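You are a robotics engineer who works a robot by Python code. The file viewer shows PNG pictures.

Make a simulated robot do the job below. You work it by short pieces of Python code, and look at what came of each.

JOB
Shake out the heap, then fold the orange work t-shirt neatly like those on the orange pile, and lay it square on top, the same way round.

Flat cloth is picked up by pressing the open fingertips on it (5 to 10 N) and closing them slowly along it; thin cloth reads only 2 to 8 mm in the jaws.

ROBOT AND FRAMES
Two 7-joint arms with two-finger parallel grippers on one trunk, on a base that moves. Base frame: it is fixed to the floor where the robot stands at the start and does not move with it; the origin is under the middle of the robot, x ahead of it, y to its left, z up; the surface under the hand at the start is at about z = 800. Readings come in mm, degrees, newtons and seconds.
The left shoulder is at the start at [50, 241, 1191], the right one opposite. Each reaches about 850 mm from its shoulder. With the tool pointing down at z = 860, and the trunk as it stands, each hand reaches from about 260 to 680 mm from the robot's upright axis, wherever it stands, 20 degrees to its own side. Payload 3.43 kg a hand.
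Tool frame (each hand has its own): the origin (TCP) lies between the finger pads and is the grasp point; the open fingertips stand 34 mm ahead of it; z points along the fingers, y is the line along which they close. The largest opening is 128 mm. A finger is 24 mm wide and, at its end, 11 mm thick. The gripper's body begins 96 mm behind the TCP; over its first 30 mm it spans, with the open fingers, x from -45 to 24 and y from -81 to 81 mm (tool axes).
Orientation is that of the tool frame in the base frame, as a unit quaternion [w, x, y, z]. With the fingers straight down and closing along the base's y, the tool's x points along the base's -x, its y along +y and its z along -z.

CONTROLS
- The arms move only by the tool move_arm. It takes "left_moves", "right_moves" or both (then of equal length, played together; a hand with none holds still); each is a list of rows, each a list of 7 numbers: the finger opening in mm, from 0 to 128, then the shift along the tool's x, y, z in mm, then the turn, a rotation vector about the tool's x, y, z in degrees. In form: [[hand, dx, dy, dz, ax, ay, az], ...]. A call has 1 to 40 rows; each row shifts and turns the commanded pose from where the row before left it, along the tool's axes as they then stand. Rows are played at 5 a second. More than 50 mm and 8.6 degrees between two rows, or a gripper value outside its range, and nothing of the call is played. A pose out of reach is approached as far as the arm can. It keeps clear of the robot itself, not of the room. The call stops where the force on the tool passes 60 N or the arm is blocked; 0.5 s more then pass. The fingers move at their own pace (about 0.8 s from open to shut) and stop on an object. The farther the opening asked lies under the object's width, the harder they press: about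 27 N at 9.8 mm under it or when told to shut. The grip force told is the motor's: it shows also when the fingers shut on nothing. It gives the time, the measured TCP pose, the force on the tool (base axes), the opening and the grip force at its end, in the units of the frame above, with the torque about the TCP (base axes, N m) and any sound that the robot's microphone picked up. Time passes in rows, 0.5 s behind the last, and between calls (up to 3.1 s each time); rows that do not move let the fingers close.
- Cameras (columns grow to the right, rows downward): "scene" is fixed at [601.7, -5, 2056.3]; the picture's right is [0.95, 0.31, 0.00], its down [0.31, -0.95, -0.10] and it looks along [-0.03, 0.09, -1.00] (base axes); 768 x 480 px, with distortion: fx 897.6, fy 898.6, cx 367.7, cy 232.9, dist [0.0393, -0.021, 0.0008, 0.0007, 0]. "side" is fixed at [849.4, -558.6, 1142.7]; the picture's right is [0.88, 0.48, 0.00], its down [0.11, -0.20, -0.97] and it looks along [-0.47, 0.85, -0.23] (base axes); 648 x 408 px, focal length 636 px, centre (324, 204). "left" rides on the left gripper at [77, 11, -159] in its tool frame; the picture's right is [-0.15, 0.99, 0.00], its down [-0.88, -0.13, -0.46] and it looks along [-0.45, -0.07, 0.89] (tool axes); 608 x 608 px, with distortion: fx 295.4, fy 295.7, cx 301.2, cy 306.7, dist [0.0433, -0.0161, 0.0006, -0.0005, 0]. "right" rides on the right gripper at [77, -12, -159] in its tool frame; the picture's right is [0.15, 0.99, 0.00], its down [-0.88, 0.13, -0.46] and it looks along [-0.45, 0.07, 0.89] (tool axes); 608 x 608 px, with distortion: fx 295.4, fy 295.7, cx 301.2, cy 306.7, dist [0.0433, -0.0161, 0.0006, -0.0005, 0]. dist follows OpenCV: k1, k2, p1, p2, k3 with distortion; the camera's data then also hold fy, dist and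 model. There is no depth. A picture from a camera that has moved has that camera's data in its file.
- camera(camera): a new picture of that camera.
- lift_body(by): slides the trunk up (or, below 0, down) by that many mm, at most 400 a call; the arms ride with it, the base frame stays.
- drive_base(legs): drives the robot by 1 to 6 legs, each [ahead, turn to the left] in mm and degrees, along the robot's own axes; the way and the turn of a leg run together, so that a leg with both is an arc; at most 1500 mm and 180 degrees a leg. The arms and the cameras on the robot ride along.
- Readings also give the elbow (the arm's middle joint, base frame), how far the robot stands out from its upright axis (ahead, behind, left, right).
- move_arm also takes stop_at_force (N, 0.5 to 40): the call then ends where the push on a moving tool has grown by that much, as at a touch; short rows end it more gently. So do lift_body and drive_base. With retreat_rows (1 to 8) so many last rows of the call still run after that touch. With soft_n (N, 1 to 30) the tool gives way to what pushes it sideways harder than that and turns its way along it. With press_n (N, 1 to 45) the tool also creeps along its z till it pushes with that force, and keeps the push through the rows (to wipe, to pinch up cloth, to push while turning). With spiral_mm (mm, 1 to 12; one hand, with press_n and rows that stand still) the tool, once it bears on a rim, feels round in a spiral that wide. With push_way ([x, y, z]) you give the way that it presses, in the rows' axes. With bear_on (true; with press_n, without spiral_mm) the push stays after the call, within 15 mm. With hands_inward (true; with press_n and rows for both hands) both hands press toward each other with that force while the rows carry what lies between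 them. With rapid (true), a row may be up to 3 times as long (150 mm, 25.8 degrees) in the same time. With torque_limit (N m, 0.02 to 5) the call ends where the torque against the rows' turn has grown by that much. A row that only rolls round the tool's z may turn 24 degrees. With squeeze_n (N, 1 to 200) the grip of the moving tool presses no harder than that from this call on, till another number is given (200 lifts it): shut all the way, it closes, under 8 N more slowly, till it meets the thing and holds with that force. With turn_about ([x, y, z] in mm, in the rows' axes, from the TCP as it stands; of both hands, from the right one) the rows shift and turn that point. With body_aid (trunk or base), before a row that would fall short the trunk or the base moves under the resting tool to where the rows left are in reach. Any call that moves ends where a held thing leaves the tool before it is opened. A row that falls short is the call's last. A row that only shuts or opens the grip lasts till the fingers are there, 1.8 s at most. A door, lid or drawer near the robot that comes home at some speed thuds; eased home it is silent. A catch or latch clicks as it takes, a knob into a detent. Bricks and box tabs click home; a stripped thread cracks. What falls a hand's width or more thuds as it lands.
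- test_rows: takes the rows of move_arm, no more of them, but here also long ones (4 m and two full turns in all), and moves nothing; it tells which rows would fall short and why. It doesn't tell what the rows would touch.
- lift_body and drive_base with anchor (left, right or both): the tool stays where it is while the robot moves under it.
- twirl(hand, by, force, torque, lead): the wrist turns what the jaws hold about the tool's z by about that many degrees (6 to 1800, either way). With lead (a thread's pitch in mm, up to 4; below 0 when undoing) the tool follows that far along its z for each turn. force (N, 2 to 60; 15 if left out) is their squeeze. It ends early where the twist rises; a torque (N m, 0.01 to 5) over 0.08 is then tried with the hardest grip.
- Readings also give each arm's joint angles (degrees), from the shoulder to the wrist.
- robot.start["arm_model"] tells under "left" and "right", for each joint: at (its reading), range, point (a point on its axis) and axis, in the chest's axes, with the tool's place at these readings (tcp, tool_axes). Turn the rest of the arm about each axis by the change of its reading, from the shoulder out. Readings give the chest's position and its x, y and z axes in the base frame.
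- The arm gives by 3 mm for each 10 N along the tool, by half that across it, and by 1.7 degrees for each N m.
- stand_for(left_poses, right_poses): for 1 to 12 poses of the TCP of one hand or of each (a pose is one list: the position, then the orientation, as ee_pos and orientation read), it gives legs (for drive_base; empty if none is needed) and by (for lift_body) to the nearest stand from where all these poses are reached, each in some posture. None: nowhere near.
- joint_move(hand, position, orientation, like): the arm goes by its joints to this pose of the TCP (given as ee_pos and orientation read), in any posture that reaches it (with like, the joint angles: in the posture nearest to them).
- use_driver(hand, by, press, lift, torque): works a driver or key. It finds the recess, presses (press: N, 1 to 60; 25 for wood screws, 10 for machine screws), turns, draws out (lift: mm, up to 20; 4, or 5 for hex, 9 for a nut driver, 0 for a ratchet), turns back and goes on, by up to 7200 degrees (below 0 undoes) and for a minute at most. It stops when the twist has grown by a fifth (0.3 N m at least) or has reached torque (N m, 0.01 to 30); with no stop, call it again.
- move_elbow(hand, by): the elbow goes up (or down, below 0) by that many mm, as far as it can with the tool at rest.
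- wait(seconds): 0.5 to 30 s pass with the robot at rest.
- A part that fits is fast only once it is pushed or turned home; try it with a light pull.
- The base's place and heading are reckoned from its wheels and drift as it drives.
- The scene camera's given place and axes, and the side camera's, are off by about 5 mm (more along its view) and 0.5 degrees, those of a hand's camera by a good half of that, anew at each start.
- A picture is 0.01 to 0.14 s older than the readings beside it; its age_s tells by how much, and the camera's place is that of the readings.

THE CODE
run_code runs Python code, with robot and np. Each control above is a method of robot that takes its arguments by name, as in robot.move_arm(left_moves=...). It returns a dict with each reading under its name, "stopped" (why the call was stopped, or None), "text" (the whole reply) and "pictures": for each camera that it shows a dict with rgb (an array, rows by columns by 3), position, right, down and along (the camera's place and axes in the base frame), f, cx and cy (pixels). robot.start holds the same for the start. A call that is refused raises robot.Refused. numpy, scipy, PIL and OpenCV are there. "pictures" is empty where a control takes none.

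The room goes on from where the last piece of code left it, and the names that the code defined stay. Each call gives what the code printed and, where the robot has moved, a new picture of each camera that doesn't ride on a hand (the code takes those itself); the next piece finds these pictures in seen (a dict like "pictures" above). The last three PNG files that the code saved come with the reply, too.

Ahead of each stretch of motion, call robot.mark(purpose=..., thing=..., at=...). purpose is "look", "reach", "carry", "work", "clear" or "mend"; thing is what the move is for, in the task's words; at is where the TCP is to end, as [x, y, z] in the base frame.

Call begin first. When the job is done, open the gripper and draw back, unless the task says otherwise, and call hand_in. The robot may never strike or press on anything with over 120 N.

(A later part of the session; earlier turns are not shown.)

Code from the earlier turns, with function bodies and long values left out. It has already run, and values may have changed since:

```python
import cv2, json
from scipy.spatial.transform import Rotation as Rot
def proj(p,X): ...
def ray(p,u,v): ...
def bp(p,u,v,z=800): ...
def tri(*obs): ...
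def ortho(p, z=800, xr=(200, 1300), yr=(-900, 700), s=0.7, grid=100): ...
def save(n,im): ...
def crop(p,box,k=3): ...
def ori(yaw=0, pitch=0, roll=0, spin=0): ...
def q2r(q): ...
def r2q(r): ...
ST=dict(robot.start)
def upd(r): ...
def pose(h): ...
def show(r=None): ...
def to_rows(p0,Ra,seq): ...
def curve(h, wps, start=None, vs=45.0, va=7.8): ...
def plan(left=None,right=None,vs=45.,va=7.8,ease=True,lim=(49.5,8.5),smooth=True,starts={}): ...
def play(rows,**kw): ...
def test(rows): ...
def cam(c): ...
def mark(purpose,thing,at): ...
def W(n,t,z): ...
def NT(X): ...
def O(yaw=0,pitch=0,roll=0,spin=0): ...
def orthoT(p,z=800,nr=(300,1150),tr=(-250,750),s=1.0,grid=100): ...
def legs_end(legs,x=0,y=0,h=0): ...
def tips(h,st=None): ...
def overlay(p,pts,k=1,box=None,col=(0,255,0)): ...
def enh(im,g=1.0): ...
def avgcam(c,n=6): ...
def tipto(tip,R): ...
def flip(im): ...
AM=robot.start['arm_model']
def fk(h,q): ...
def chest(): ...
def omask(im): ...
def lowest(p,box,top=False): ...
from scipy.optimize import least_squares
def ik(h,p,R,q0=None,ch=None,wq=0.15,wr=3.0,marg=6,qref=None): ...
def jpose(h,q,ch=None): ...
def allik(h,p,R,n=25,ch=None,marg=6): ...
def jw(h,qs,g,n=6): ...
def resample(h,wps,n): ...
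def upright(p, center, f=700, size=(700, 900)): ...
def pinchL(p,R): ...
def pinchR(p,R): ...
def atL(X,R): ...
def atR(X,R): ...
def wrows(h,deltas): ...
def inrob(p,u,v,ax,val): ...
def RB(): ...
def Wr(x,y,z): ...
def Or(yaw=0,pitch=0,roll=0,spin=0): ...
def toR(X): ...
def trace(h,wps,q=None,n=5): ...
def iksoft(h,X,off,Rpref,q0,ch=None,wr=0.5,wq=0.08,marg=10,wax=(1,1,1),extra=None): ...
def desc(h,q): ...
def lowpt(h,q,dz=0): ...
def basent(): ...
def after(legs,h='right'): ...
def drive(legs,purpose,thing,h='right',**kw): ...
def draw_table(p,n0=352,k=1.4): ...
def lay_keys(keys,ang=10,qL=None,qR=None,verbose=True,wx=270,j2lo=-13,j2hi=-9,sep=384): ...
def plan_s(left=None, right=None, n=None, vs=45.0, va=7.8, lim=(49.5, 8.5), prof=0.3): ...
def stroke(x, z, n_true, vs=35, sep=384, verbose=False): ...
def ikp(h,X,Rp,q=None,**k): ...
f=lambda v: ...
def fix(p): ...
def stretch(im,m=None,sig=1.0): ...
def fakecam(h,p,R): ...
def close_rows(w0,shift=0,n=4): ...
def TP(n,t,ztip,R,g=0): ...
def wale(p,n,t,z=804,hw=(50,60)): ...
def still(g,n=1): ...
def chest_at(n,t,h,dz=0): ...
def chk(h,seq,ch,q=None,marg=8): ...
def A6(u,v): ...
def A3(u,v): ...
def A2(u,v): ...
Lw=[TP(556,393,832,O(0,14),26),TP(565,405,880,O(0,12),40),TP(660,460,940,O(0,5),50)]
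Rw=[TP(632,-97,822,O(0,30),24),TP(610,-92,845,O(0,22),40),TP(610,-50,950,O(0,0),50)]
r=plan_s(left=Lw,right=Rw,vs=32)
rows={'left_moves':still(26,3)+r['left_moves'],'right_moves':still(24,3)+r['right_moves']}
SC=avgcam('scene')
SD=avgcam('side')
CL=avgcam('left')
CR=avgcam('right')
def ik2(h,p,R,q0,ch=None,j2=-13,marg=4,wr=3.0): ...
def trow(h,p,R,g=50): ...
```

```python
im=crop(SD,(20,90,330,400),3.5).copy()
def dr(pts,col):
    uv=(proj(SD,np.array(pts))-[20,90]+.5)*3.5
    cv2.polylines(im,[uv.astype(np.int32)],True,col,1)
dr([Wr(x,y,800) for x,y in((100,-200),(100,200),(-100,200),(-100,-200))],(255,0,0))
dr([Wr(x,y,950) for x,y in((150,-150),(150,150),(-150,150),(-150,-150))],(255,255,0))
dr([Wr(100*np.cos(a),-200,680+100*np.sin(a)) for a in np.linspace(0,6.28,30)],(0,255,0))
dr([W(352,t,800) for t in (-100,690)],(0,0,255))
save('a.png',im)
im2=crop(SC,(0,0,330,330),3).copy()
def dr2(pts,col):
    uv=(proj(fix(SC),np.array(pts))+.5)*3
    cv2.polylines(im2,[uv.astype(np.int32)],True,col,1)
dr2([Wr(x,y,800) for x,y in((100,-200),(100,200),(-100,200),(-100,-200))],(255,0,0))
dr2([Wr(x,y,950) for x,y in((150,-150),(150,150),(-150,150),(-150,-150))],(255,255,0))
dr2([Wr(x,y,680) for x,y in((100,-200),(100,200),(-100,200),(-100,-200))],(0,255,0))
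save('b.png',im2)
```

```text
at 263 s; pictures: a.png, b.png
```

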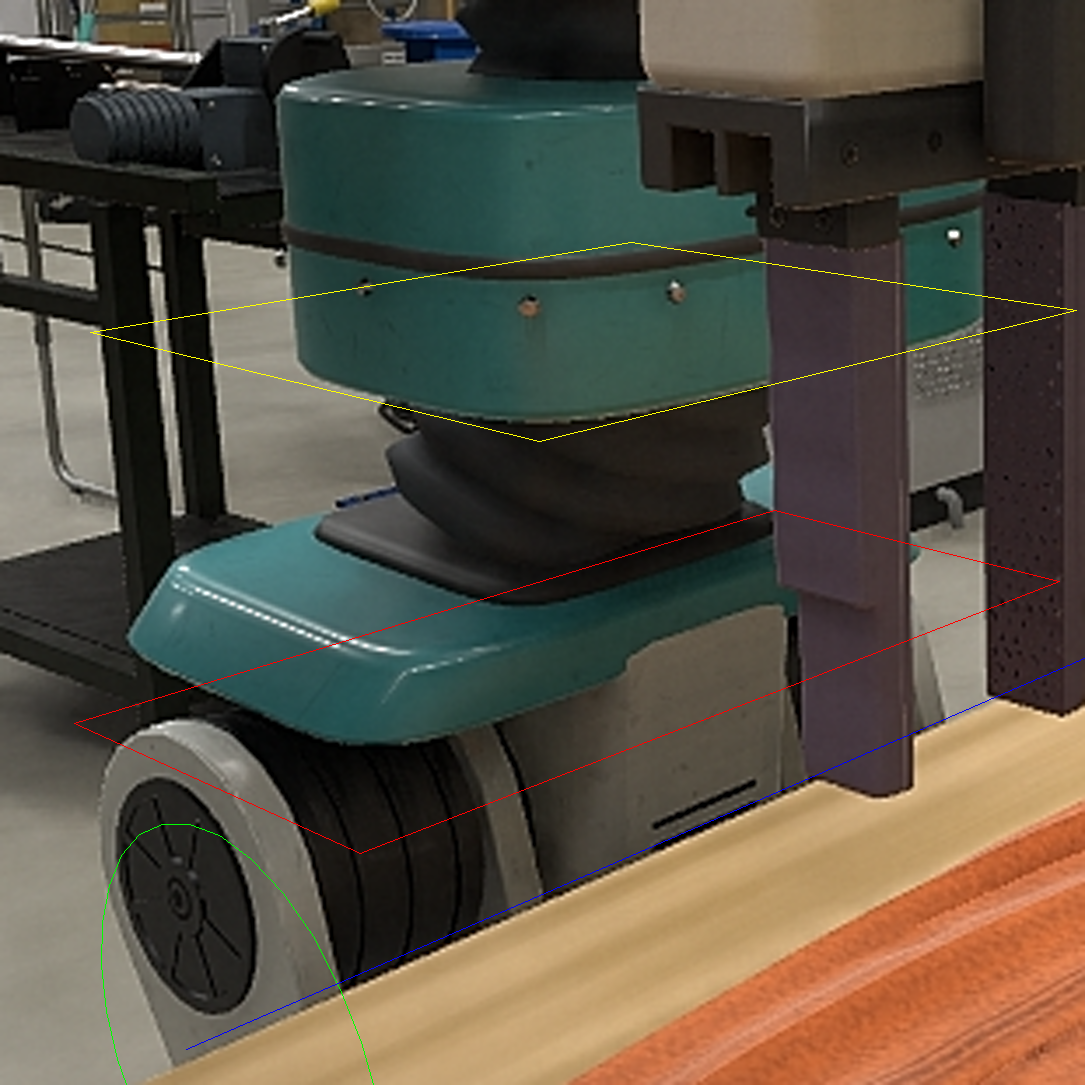

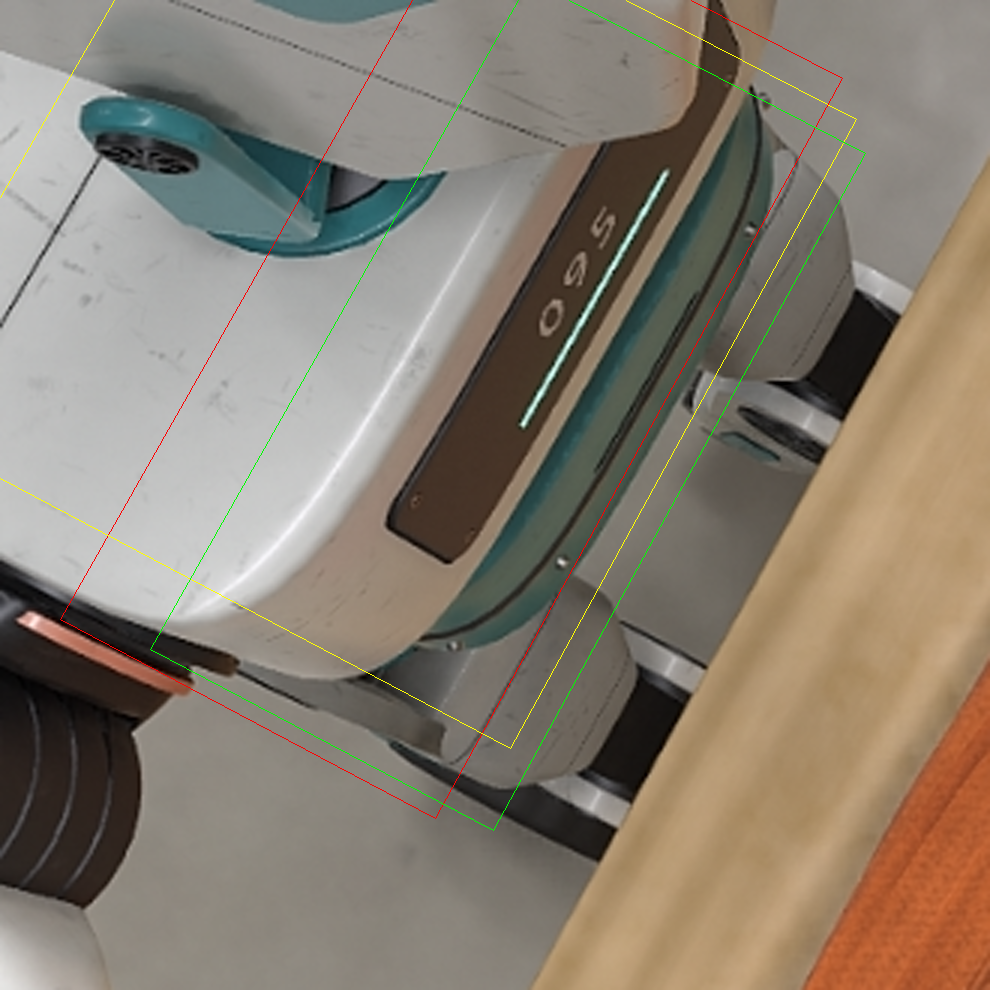

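```python
def emul(P,b):
    c=basent();Rz=Rot.from_euler('z',c[2]-b[2],degrees=True)
    return (W(c[0],c[1],0)+Rz.apply(P[0]-W(b[0],b[1],0)),Rz*P[1],P[2] if len(P)>2 else 0)
def trows(h,seq):
    p0,R0_=pose(h);return to_rows(p0,R0_,[(p,R,50) for p,R,*_ in seq])
def tseq(L,R_):
    print(robot.test_rows(left_moves=trows('left',L),right_moves=trows('right',R_))['text'])
B1=(120,190,45);B2=(140,160,-12)
def jchk(h,seq,q=None):
    q=np.array(ST[h+'_joint angles']) if q is None else q
    for p,R,*_ in seq:
        q,e=ik2(h,p,R,q);print('  ',h,toR(p).round(),'e %.0f'%e,q.round())
Ls=[emul(P,B1) for P in (TP(492,512,870,O(0,0)),TP(492,512,805,O(0,0)),TP(492,360,955,O(0,0,-18)),TP(492,215,1055,O(0,0,-35)))]
Rs=[emul(P,B1) for P in (TP(725,490,870,O(0,8)),TP(725,490,805,O(0,8)),TP(725,355,940,O(0,8,10)),TP(725,215,1035,O(0,10,25)))]
for b in ((125,180,25),(132,170,5),B2):
    Ls.append(emul(TP(492,215,1055,O(0,0,-35)),b));Rs.append(emul(TP(725,215,1035,O(0,10,25)),b))
Ls+=[emul(P,B2) for P in (TP(492,40,950,O(0,0,-15)),TP(492,-115,830,O(0,0,-12)),TP(492,-150,840,O(0,0,-20)))]
Rs+=[emul(P,B2) for P in (TP(725,50,940,O(0,10,20)),TP(725,-95,830,O(0,10,15)),TP(725,-130,840,O(0,10,10)))]
jchk('left',Ls);jchk('right',Rs)
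tseq(Ls,Rs)
```

```text
left [492. -34. 904.] e 0 [ 87.   2. -95.  70.  88. -84.  23.]
   left [492. -34. 839.] e 0 [ 80.   1. -98.  66.  85. -78.  21.]
   left [ 392. -134.  987.] e 0 [ 88.  -3. -83.  74. 101. -86.  33.]
   left [ 296. -231. 1083.] e 0 [ 91. -13. -74.  73. 112. -82.  42.]
   left [ 357. -105. 1083.] e 0 [ 88.  14. -73.  97. 109. -77.  58.]
   left [ 365.   34. 1083.] e 0 [ 86.  43. -69. 119. 108. -74.  71.]
   left [ 329.  147. 1083.] e 0 [ 86.  73. -65. 136. 112. -71.  77.]
   left [368. -35. 983.] e 0 [ 90.  19. -86. 112.  87. -79. 105.]
   left [ 401. -188.  863.] e 0 [ 79. -13. -96.  71.  79. -71.  97.]
   left [ 407. -218.  872.] e 0 [ 78. -12. -94.  71.  77. -65.  97.]
   right [ 638. -211.  904.] e 0 [  93.   18. -109.   50.  -84.   76. -103.]
   right [ 638. -211.  839.] e 0 [  86.   15. -110.   45.  -85.   70. -104.]
   right [ 538. -311.  973.] e 0 [ 103.   55. -106.   95.  -90.   74.  -97.]
   right [ 433. -415. 1065.] e 0 [ 113.   91.  -96.  113.  -83.   79. -115.]
   right [ 549. -231. 1065.] e 0 [ 105.   56.  -95.   96.  -79.   70. -117.]
   right [ 589.  -19. 1065.] e 0 [ 101.   21.  -92.   72.  -75.   69. -127.]
   right [ 559.  162. 1065.] e 0 [  99.  -10.  -88.   43.  -71.   73. -142.]
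   right [593.   3. 971.] e 0 [  92.   13.  -94.   61.  -76.   69. -148.]
   right [ 622. -136.  862.] e 0 [  82.   24.  -97.   56.  -78.   64. -164.]
   right [ 629. -168.  873.] e 0 [  85.   25.  -99.   57.  -81.   66. -163.]
every row is in reach
at 263 s; pictures: scene, side
```

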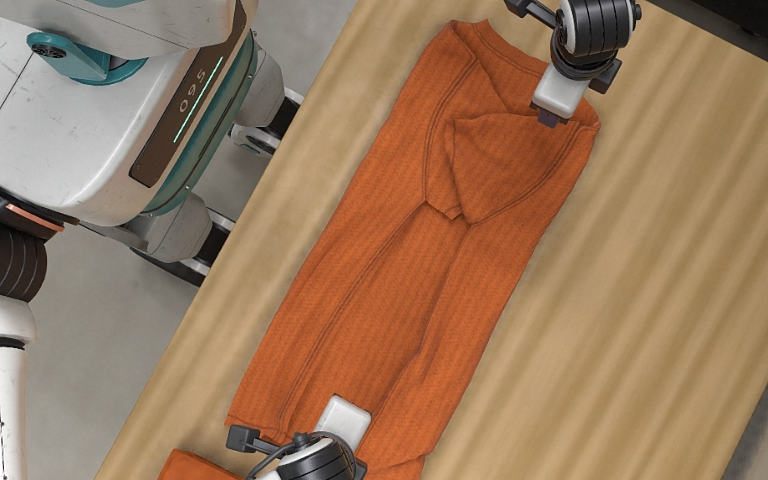

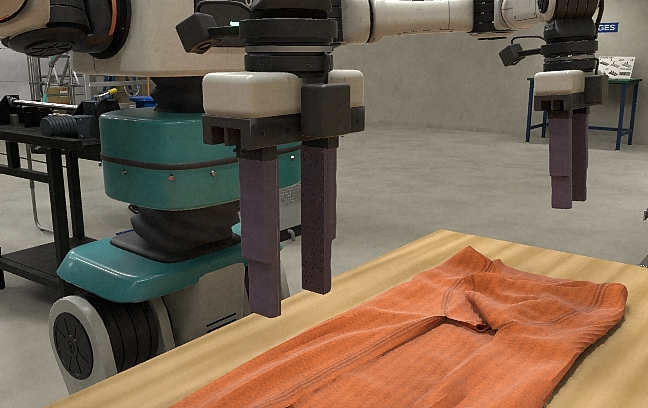

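```python
SC1=SC;SD1=SD;CL1=CL
Lw=[TP(500,505,900,O(0,0),50)]
rows=plan_s(left=Lw,vs=45);test(rows)
mark('reach','orange work t-shirt: near shoulder corner',Lw[-1][0])
play(rows)
CL2=avgcam('left')
drive([[-60,43]],'reach','orange work t-shirt: shoulder corners',h='left',anchor='left')
SC=avgcam('scene');SD=avgcam('side');CL=avgcam('left');CR=avgcam('right')
save('a.png',np.hstack([enh(crop(CL2,(100,100,508,400),1.8)),enh(crop(CL,(100,100,508,400),1.8))]))
save('b.png',enh(orthoT(CR,z=815,nr=(400,850),tr=(200,650),s=2,grid=50)))
save('c.png',enh(orthoT(CL,z=815,nr=(400,850),tr=(200,650),s=2,grid=50)))
for h in('left','right'):print(NT(tips(h).mean(0)).round(1))
```

```text
6 rows: every row is in reach
t 264.8 stopped None base [208.8, 179.4, -9.6] trunk [-363.0, 38.0]
  left [578.0, 412.2, 933.7] z [ 0.    0.01 -1.  ] y [0.17 0.99 0.01] F [-0.2, 0.0, 0.3] w 50.3 gf 0.2 J [90.9, 74.7, -96.0, 132.9, 86.6, -86.3, 58.1] el [447.1, 681.0, 1191.0]
  right [592.0, -154.0, 983.8] z [ 0.01  0.   -1.  ] y [0.17 0.99 0.  ] F [1.5, 0.9, -0.7] w 49.8 gf 0.0 J [108.5, 55.7, -107.8, 109.5, -81.2, 84.1, -128.2] el [355.0, -339.0, 1246.0]
t 271.6 stopped None base [151.1, 170.1, 33.4] trunk [-364.0, 38.0]
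  left [578.9, 414.5, 934.2] z [-0.    0.01 -1.  ] y [0.17 0.99 0.01] F [-0.3, 0.2, -0.7] w 50.3 gf 0.1 J [89.1, 3.1, -92.9, 71.0, 89.9, -87.1, 24.7] el [320.0, 566.0, 1186.0]
  right [659.6, 188.8, 984.2] z [ 0. -0. -1.] y [-0.55  0.83 -0.  ] F [1.2, 3.0, -0.3] w 49.8 gf 0.2 J [107.9, 55.4, -107.2, 109.2, -81.5, 84.7, -128.2] el [615.0, -107.0, 1246.0]
base n,t,h [119.7 193.5  43.3]
[499.1 507.9 900.2]
[617.5 299.1 950.2]
at 272 s; pictures: scene, side, a.png, b.png, c.png
```

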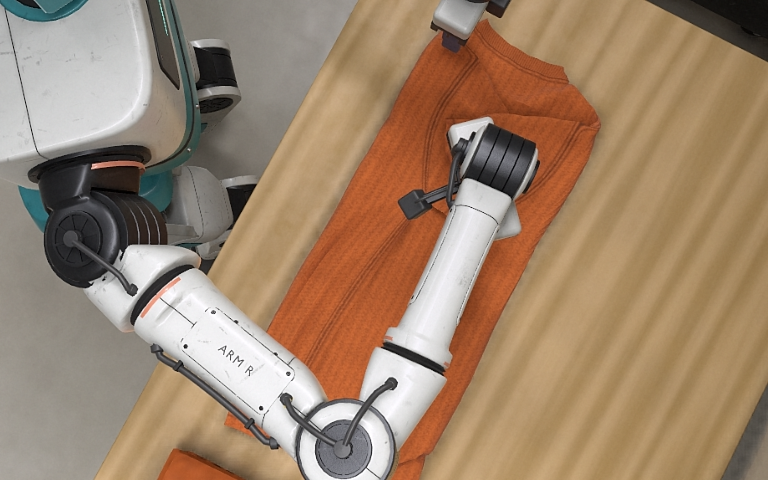

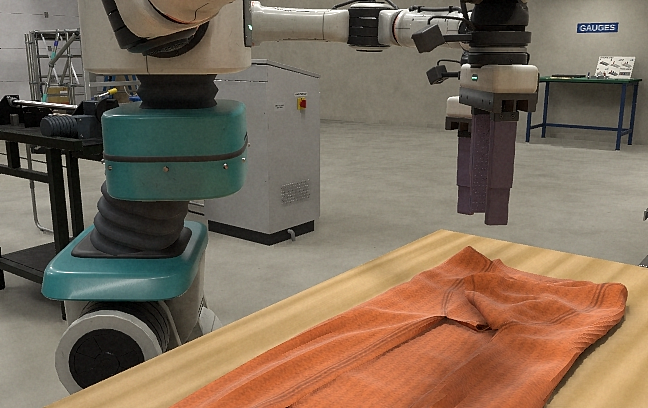

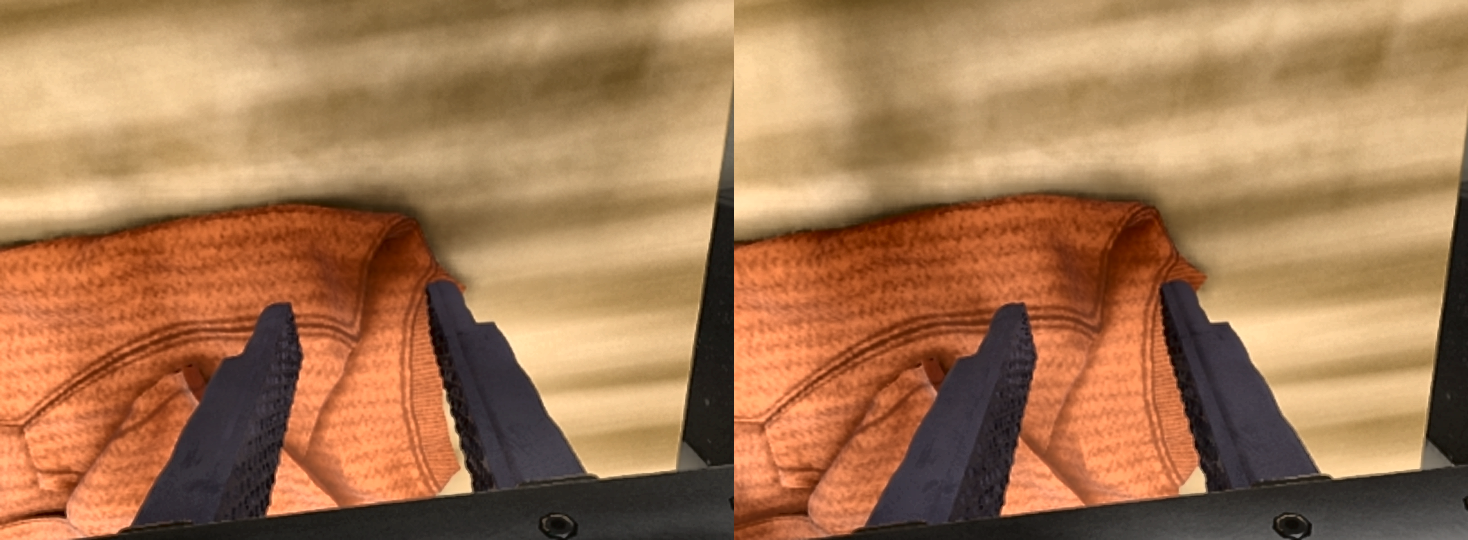

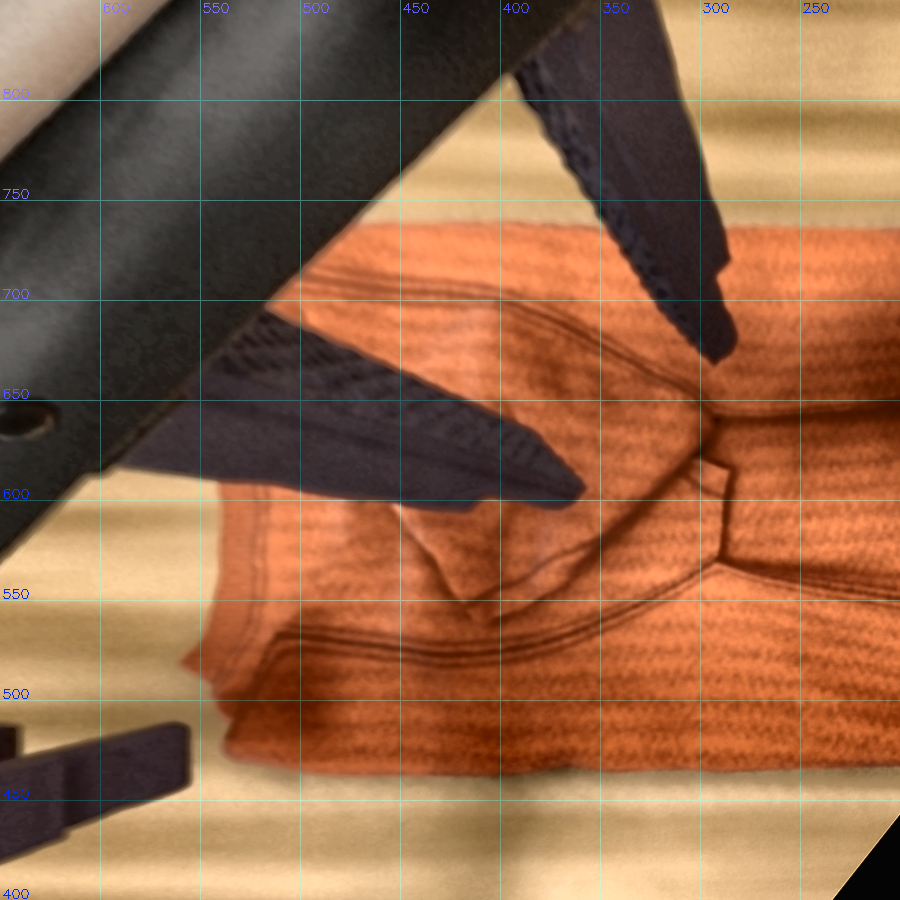

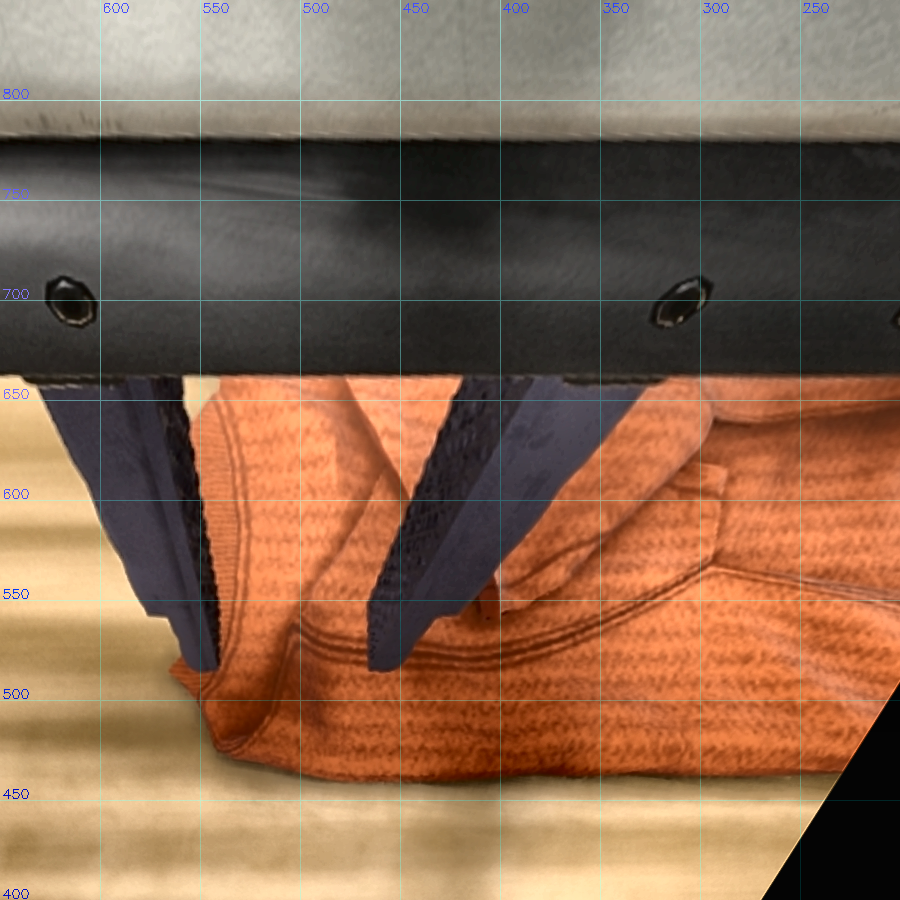

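```python
Lw=[TP(492,516,885,O(4,0),52),TP(485,526,858,O(8,0),52)]
Rw=[TP(685,425,925,O(15,5),56),TP(722,497,858,O(-8,8),56)]
rows=plan_s(left=Lw,right=Rw,vs=42);test(rows)
mark('reach','orange work t-shirt: shoulder corners',Rw[-1][0])
play(rows)
CL=avgcam('left');CR=avgcam('right')
def foot(h,im,nr,tr,s):
    P=NT(tips(h))
    for k in (0,4):
        pts=np.array([[(tr[1]-p[1])*s,(nr[1]-p[0])*s] for p in P[k:k+4]],np.int32);cv2.polylines(im,[pts],True,(0,255,0),1)
    return im
a=foot('left',enh(orthoT(CL,z=815,nr=(430,600),tr=(430,610),s=4,grid=50)),(430,600),(430,610),4)
b=foot('right',enh(orthoT(CR,z=815,nr=(620,790),tr=(410,590),s=4,grid=50)),(620,790),(410,590),4)
save('a.png',np.hstack([a,b]))
save('b.png',np.hstack([enh(crop(CL,(150,130,458,380),2.3)),enh(crop(CR,(150,130,458,380),2.3))]))
```

```text
10 rows: every row is in reach
t 274.0 stopped None base [151.1, 170.1, 33.4] trunk [-364.0, 38.0]
  left [568.0, 435.1, 892.0] z [ 0. -0. -1.] y [ 0.04  1.   -0.  ] F [-0.3, 0.9, 0.9] w 50.3 gf 0.1 J [84.9, 7.0, -94.6, 73.3, 86.6, -83.4, 31.0] el [307.0, 582.0, 1163.0]
  right [792.4, 366.7, 891.2] z [ 0.13 -0.04 -0.99] y [ 0.31  0.95 -0.  ] F [-1.1, 0.4, 0.5] w 55.9 gf 0.0 J [89.9, 12.0, -108.7, 42.2, -84.0, 76.3, -97.9] el [607.0, 126.0, 1185.0]
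at 274 s; pictures: scene, side, a.png, b.png
```

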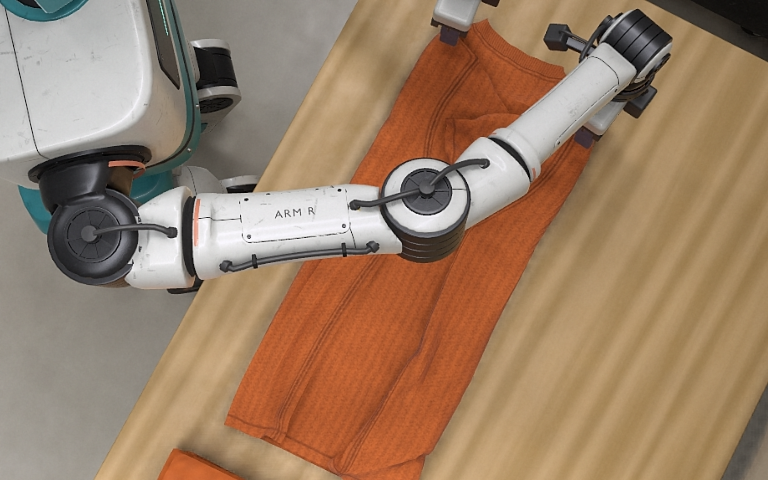

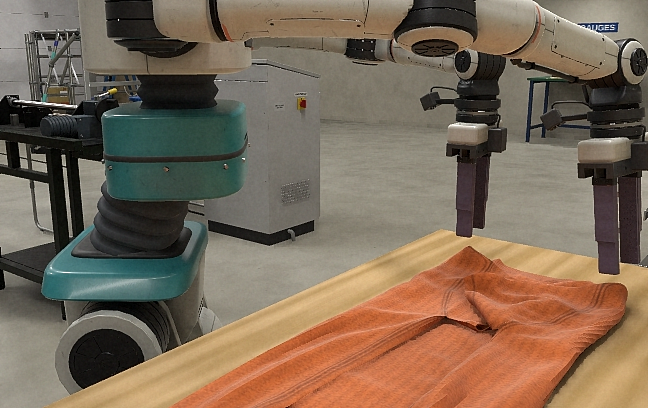

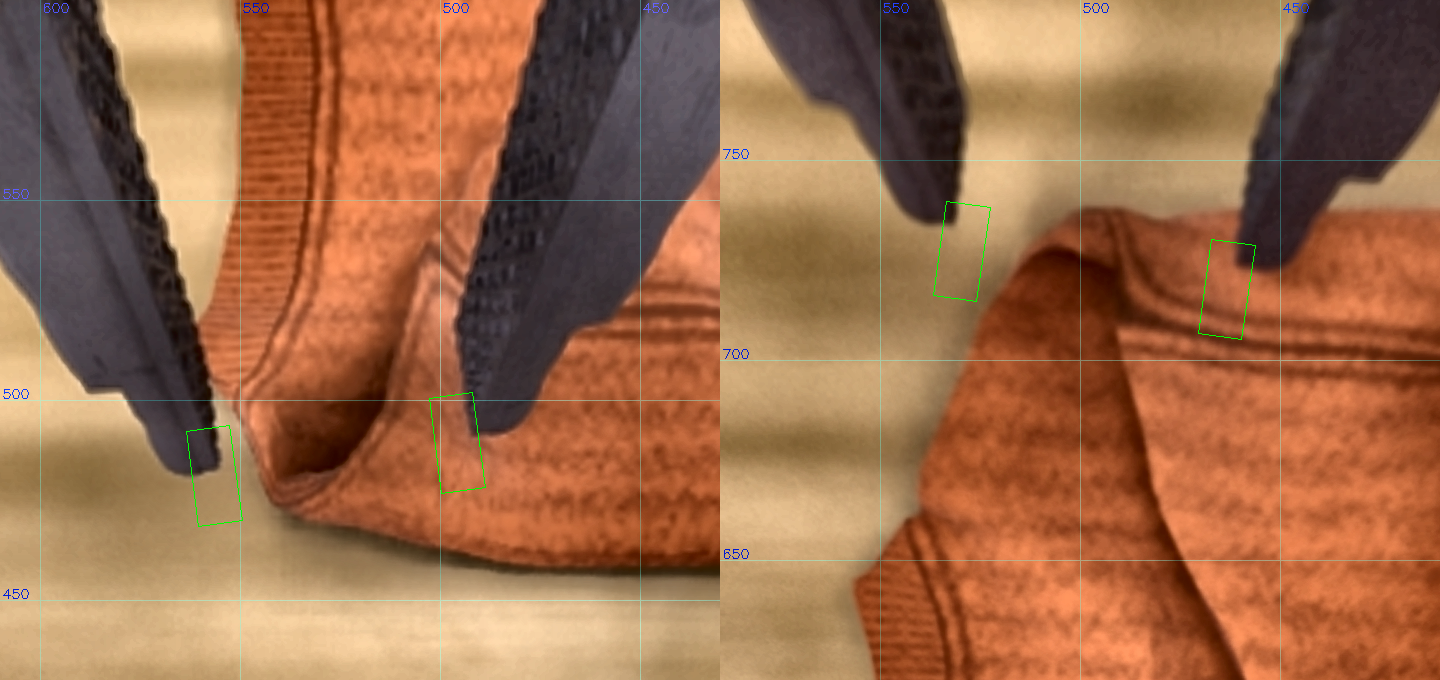

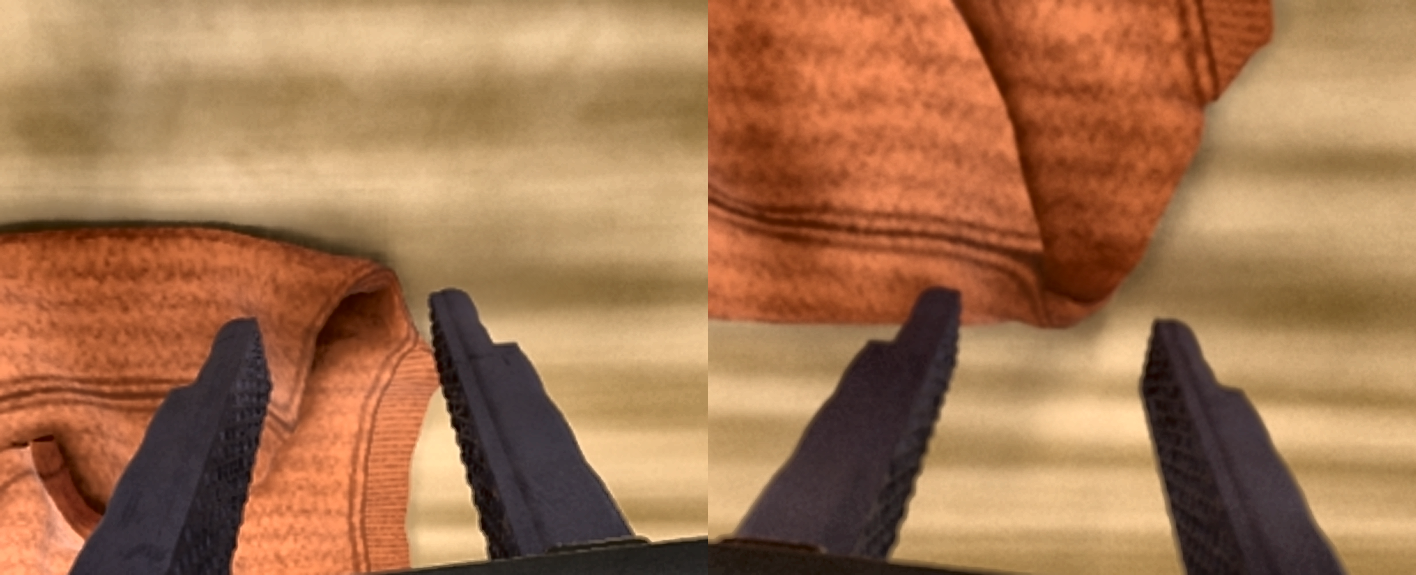

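```python
Lw=[TP(485,526,810,O(8,0),50)]
Rw=[TP(722,497,811,O(-8,8),56)]
rows=plan_s(left=Lw,right=Rw,vs=20)
mark('reach','orange work t-shirt: pinch the shoulder corners',Rw[-1][0])
play(rows)
play({'left_moves':close_rows(50,-8),'right_moves':close_rows(56,-10)},press_n=6,squeeze_n=30)
SC=avgcam('scene');SD=avgcam('side');CL=avgcam('left');CR=avgcam('right')
save('a.png',crop(SD,(380,180,648,360),4.5))
save('b.png',np.hstack([enh(crop(CL,(150,130,458,380),2.3)),enh(crop(CR,(150,130,458,380),2.3))]))
for h in('left','right'):print(NT(tips(h).mean(0)).round(1))
```

```text
t 275.2 stopped None base [151.1, 170.1, 33.4] trunk [-364.0, 38.0]
  left [567.6, 435.1, 843.5] z [-0. -0. -1.] y [ 0.03  1.   -0.  ] F [0.2, 1.0, 0.5] w 50.3 gf 0.0 J [80.9, 5.8, -97.9, 70.3, 84.4, -78.7, 30.5] el [308.0, 575.0, 1140.0]
  right [791.8, 367.7, 844.6] z [ 0.13 -0.04 -0.99] y [ 0.31  0.95 -0.  ] F [-1.0, 2.6, 1.5] w 55.9 gf 0.1 J [84.9, 9.7, -109.3, 37.6, -85.1, 72.3, -99.3] el [601.0, 136.0, 1158.0]
t 277.7 stopped None base [151.1, 170.1, 33.4] trunk [-364.0, 38.0]
  left [568.1, 427.3, 840.3] z [-0.  0. -1.] y [0.03 1.   0.  ] F [0.3, 1.8, 5.7] w 3.5 gf 26.9 J [80.4, 4.5, -98.0, 69.7, 83.8, -78.7, 31.3] el [312.0, 569.0, 1138.0]
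  right [789.5, 358.0, 841.3] z [ 0.14 -0.04 -0.99] y [0.31 0.95 0.01] F [-2.0, 1.8, 5.1] w 4.1 gf 27.2 J [85.3, 12.8, -109.8, 42.9, -86.1, 71.0, -96.7] el [608.0, 121.0, 1160.0]
[486.3 518.6 806.3]
[721.2 487.7 807.6]
at 278 s; pictures: scene, side, a.png, b.png
```

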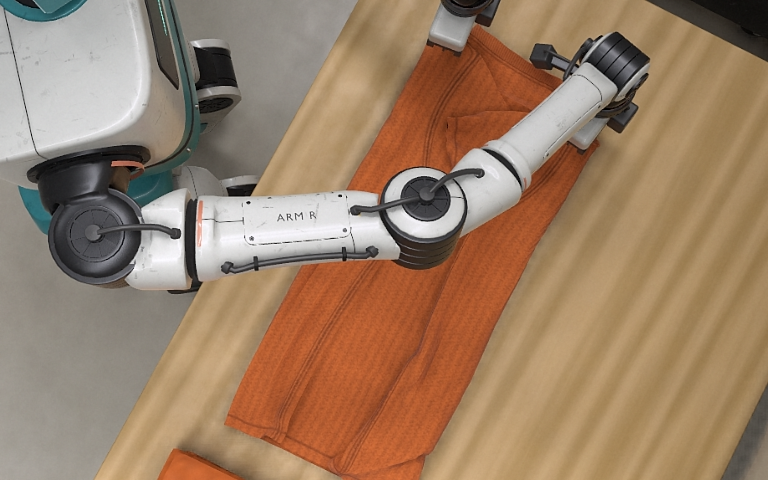

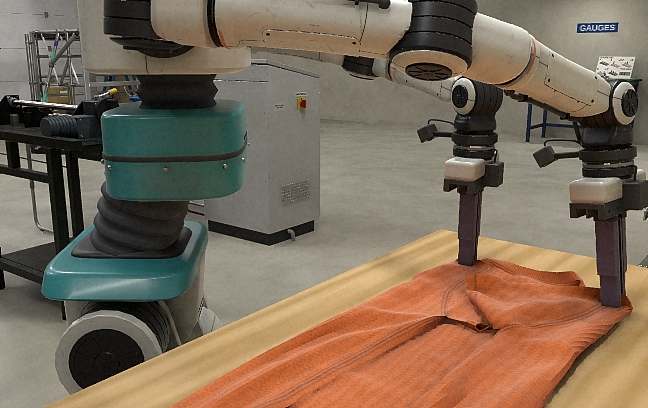

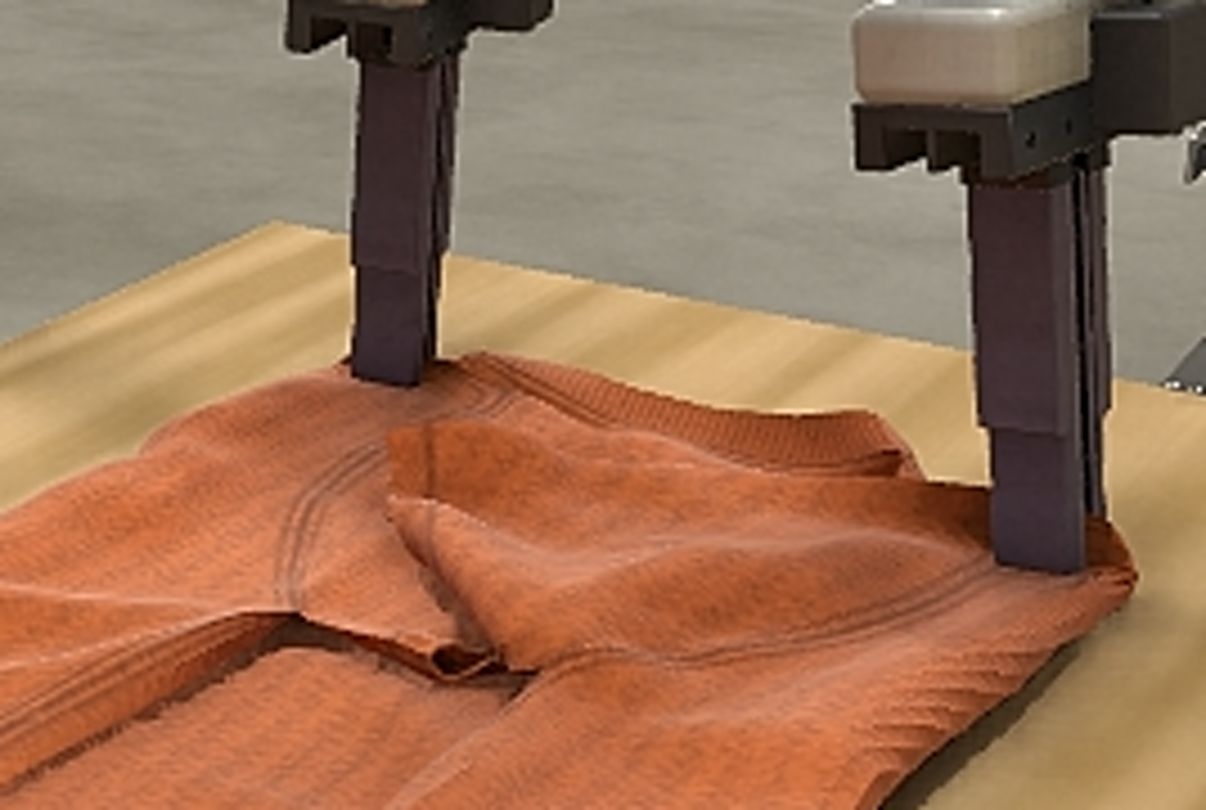

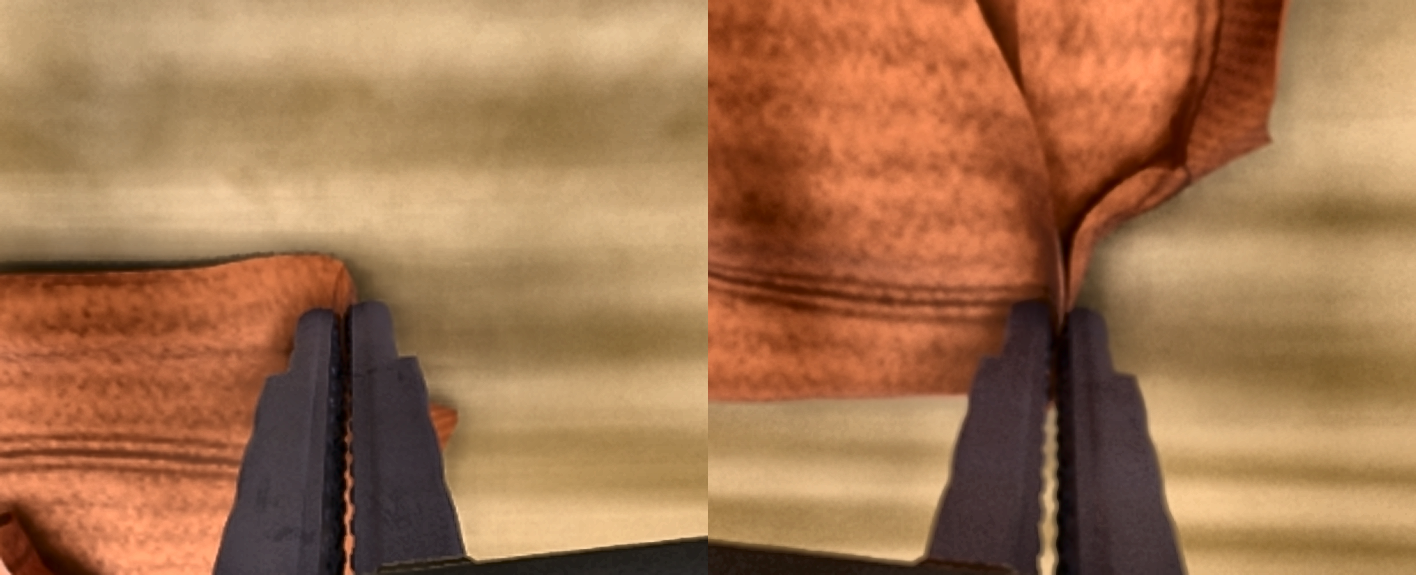

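```python
Lw=[TP(486,500,835,O(6,0,-2)),TP(486,375,955,O(3,0,-17)),TP(486,225,1062,O(0,0,-34))]
Rw=[TP(721,473,830,O(-6,8,1)),TP(721,362,935,O(-3,8,10)),TP(721,225,1032,O(0,10,22))]
rows=plan_s(left=Lw,right=Rw,vs=32);test(rows)
mark('work','orange work t-shirt: fold it in half',Rw[-1][0])
play(rows)
SC=avgcam('scene');SD=avgcam('side');CL=avgcam('left');CR=avgcam('right')
save('a.png',crop(SD,(200,0,648,408),2.4))
save('b.png',np.hstack([enh(crop(CL,(0,0,608,450),1.2)),enh(crop(CR,(0,0,608,450),1.2))]))
for h in('left','right'):print(NT(tips(h).mean(0)).round(1))
```

```text
17 rows: every row is in reach
t 281.8 stopped None base [151.1, 170.1, 33.4] trunk [-364.0, 38.0]
  left [520.7, 158.1, 1087.1] z [-0.1  -0.56 -0.83] y [ 0.14  0.81 -0.56] F [0.3, -1.1, -0.6] w 3.4 gf 26.9 J [89.0, -9.8, -72.4, 76.7, 109.7, -83.1, 44.6] el [351.0, 504.0, 1196.0]
  right [744.0, 86.3, 1060.4] z [ 0.22  0.34 -0.91] y [0.09 0.93 0.37] F [-0.1, 0.7, -1.3] w 4.1 gf 27.1 J [114.0, 85.6, -99.9, 111.8, -84.3, 78.4, -112.0] el [530.0, -239.0, 1209.0]
[ 485.9  225.9 1059. ]
[ 723.6  225.4 1029.3]
at 282 s; pictures: scene, side, a.png, b.png
```

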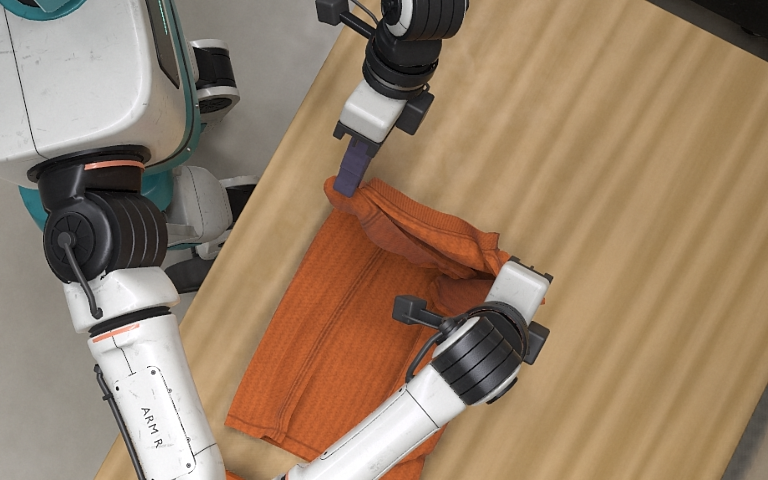

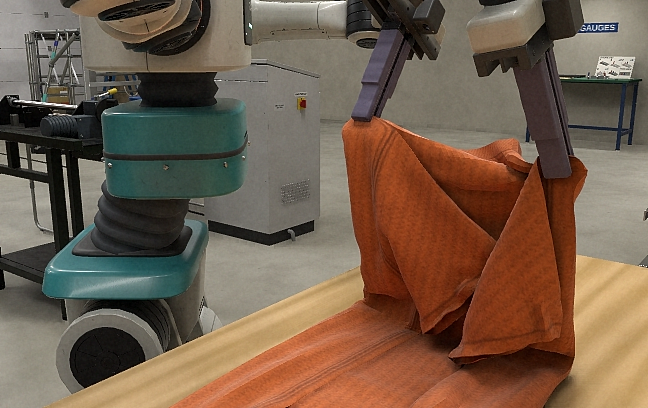

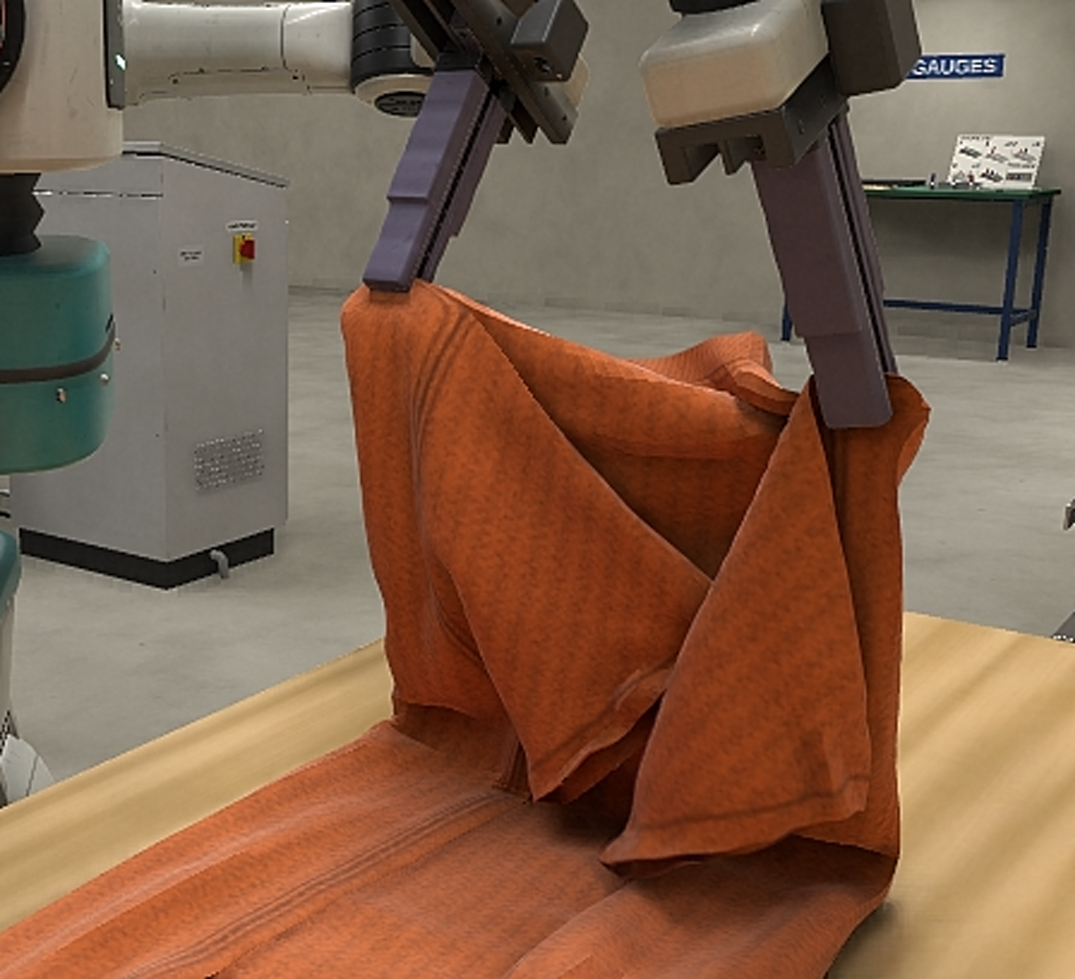

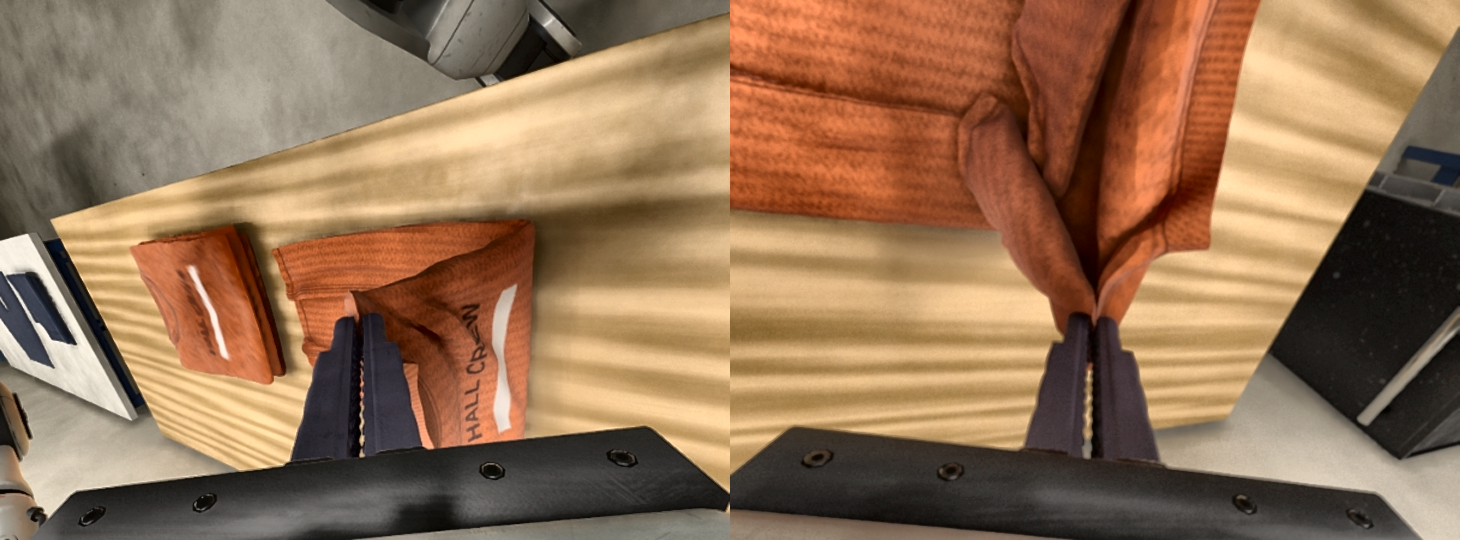

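```python
PL,PR=pose('left'),pose('right')
for B2 in ((120,193,-10),(120,193,-14),(135,198,-13)):
    print(B2)
    bs=[(120+(B2[0]-120)*k,193+(B2[1]-193)*k,43.3+(B2[2]-43.3)*k) for k in (0.33,0.66,1)]
    Ls=[emul(PL,b) for b in bs]+[emul(P,B2) for P in (TP(486,60,965,O(0,0,-22)),TP(486,-105,830,O(0,0,-20)),TP(486,-145,835,O(0,0,-30)))]
    Rs=[emul(PR,b) for b in bs]+[emul(P,B2) for P in (TP(724,75,950,O(-2,12,20)),TP(724,-75,830,O(-5,12,15)),TP(724,-115,835,O(-5,12,10)))]
    jchk('left',Ls[2:]);jchk('right',Rs[2:]);tseq(Ls,Rs)
```

```text
(120, 193, -10)
   left [ 353.  116. 1087.] e 0 [ 84.  62. -64. 130. 108. -74.  79.]
   left [382. -54. 997.] e 0 [ 86.  20. -82. 111.  85. -76. 100.]
   left [ 411. -217.  862.] e 0 [ 75. -12. -93.  69.  75. -65.  92.]
   left [ 417. -252.  864.] e 0 [ 71. -12. -92.  68.  71. -55.  92.]
   right [ 587.  124. 1060.] e 0 [  99.   -8.  -89.   39.  -73.   76. -145.]
   right [611. -23. 981.] e 0 [  92.   17.  -93.   62.  -78.   67. -146.]
   right [ 636. -168.  862.] e 0 [  82.   27.  -97.   57.  -81.   60. -159.]
   right [ 642. -204.  868.] e 0 [  84.   28.  -99.   56.  -83.   62. -159.]
every row is in reach
(120, 193, -14)
   left [ 344.  140. 1087.] e 0 [ 85.  69. -64. 134. 109. -73.  80.]
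   left [385. -27. 997.] e 0 [ 86.  25. -82. 115.  85. -75. 103.]
   left [ 425. -188.  862.] e 0 [ 75.  -7. -93.  74.  74. -65.  96.]
   left [ 433. -222.  864.] e 0 [ 72.  -7. -92.  73.  70. -55.  96.]
   right [ 577.  164. 1060.] e 7 [  99.  -13.  -90.   36.  -71.   73. -148.]
   right [612.  19. 981.] e 0 [  92.    9.  -94.   55.  -75.   67. -151.]
   right [ 646. -123.  862.] e 0 [  82.   19.  -98.   49.  -78.   61. -164.]
   right [ 655. -159.  868.] e 0 [  84.   20. -100.   48.  -80.   63. -164.]
right hand would fall short: row 3 (row 3: the arm would meet the robot's body; short by 5.0 mm and 0.0 degrees; another posture of the arm reaches the last pose; with body_aid the robot looks for a place from which the rows are in reach)
(135, 198, -13)
   left [ 333.  126. 1087.] e 0 [ 85.  67. -64. 136. 109. -72.  83.]
   left [371. -42. 997.] e 0 [ 86.  23. -82. 115.  84. -76. 106.]
   left [ 408. -204.  862.] e 0 [ 75. -10. -94.  74.  73. -65.  98.]
   left [ 416. -238.  864.] e 0 [ 72.  -9. -93.  73.  69. -55.  98.]
   right [ 566.  146. 1060.] e 0 [  99.  -10.  -89.   42.  -73.   75. -144.]
   right [598.   1. 981.] e 0 [  92.   14.  -93.   63.  -78.   67. -146.]
   right [ 630. -143.  862.] e 0 [  82.   25.  -97.   58.  -81.   60. -160.]
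   right [ 639. -179.  868.] e 0 [  84.   26.  -99.   57.  -83.   62. -160.]
every row is in reach
at 282 s; pictures: scene, side
```

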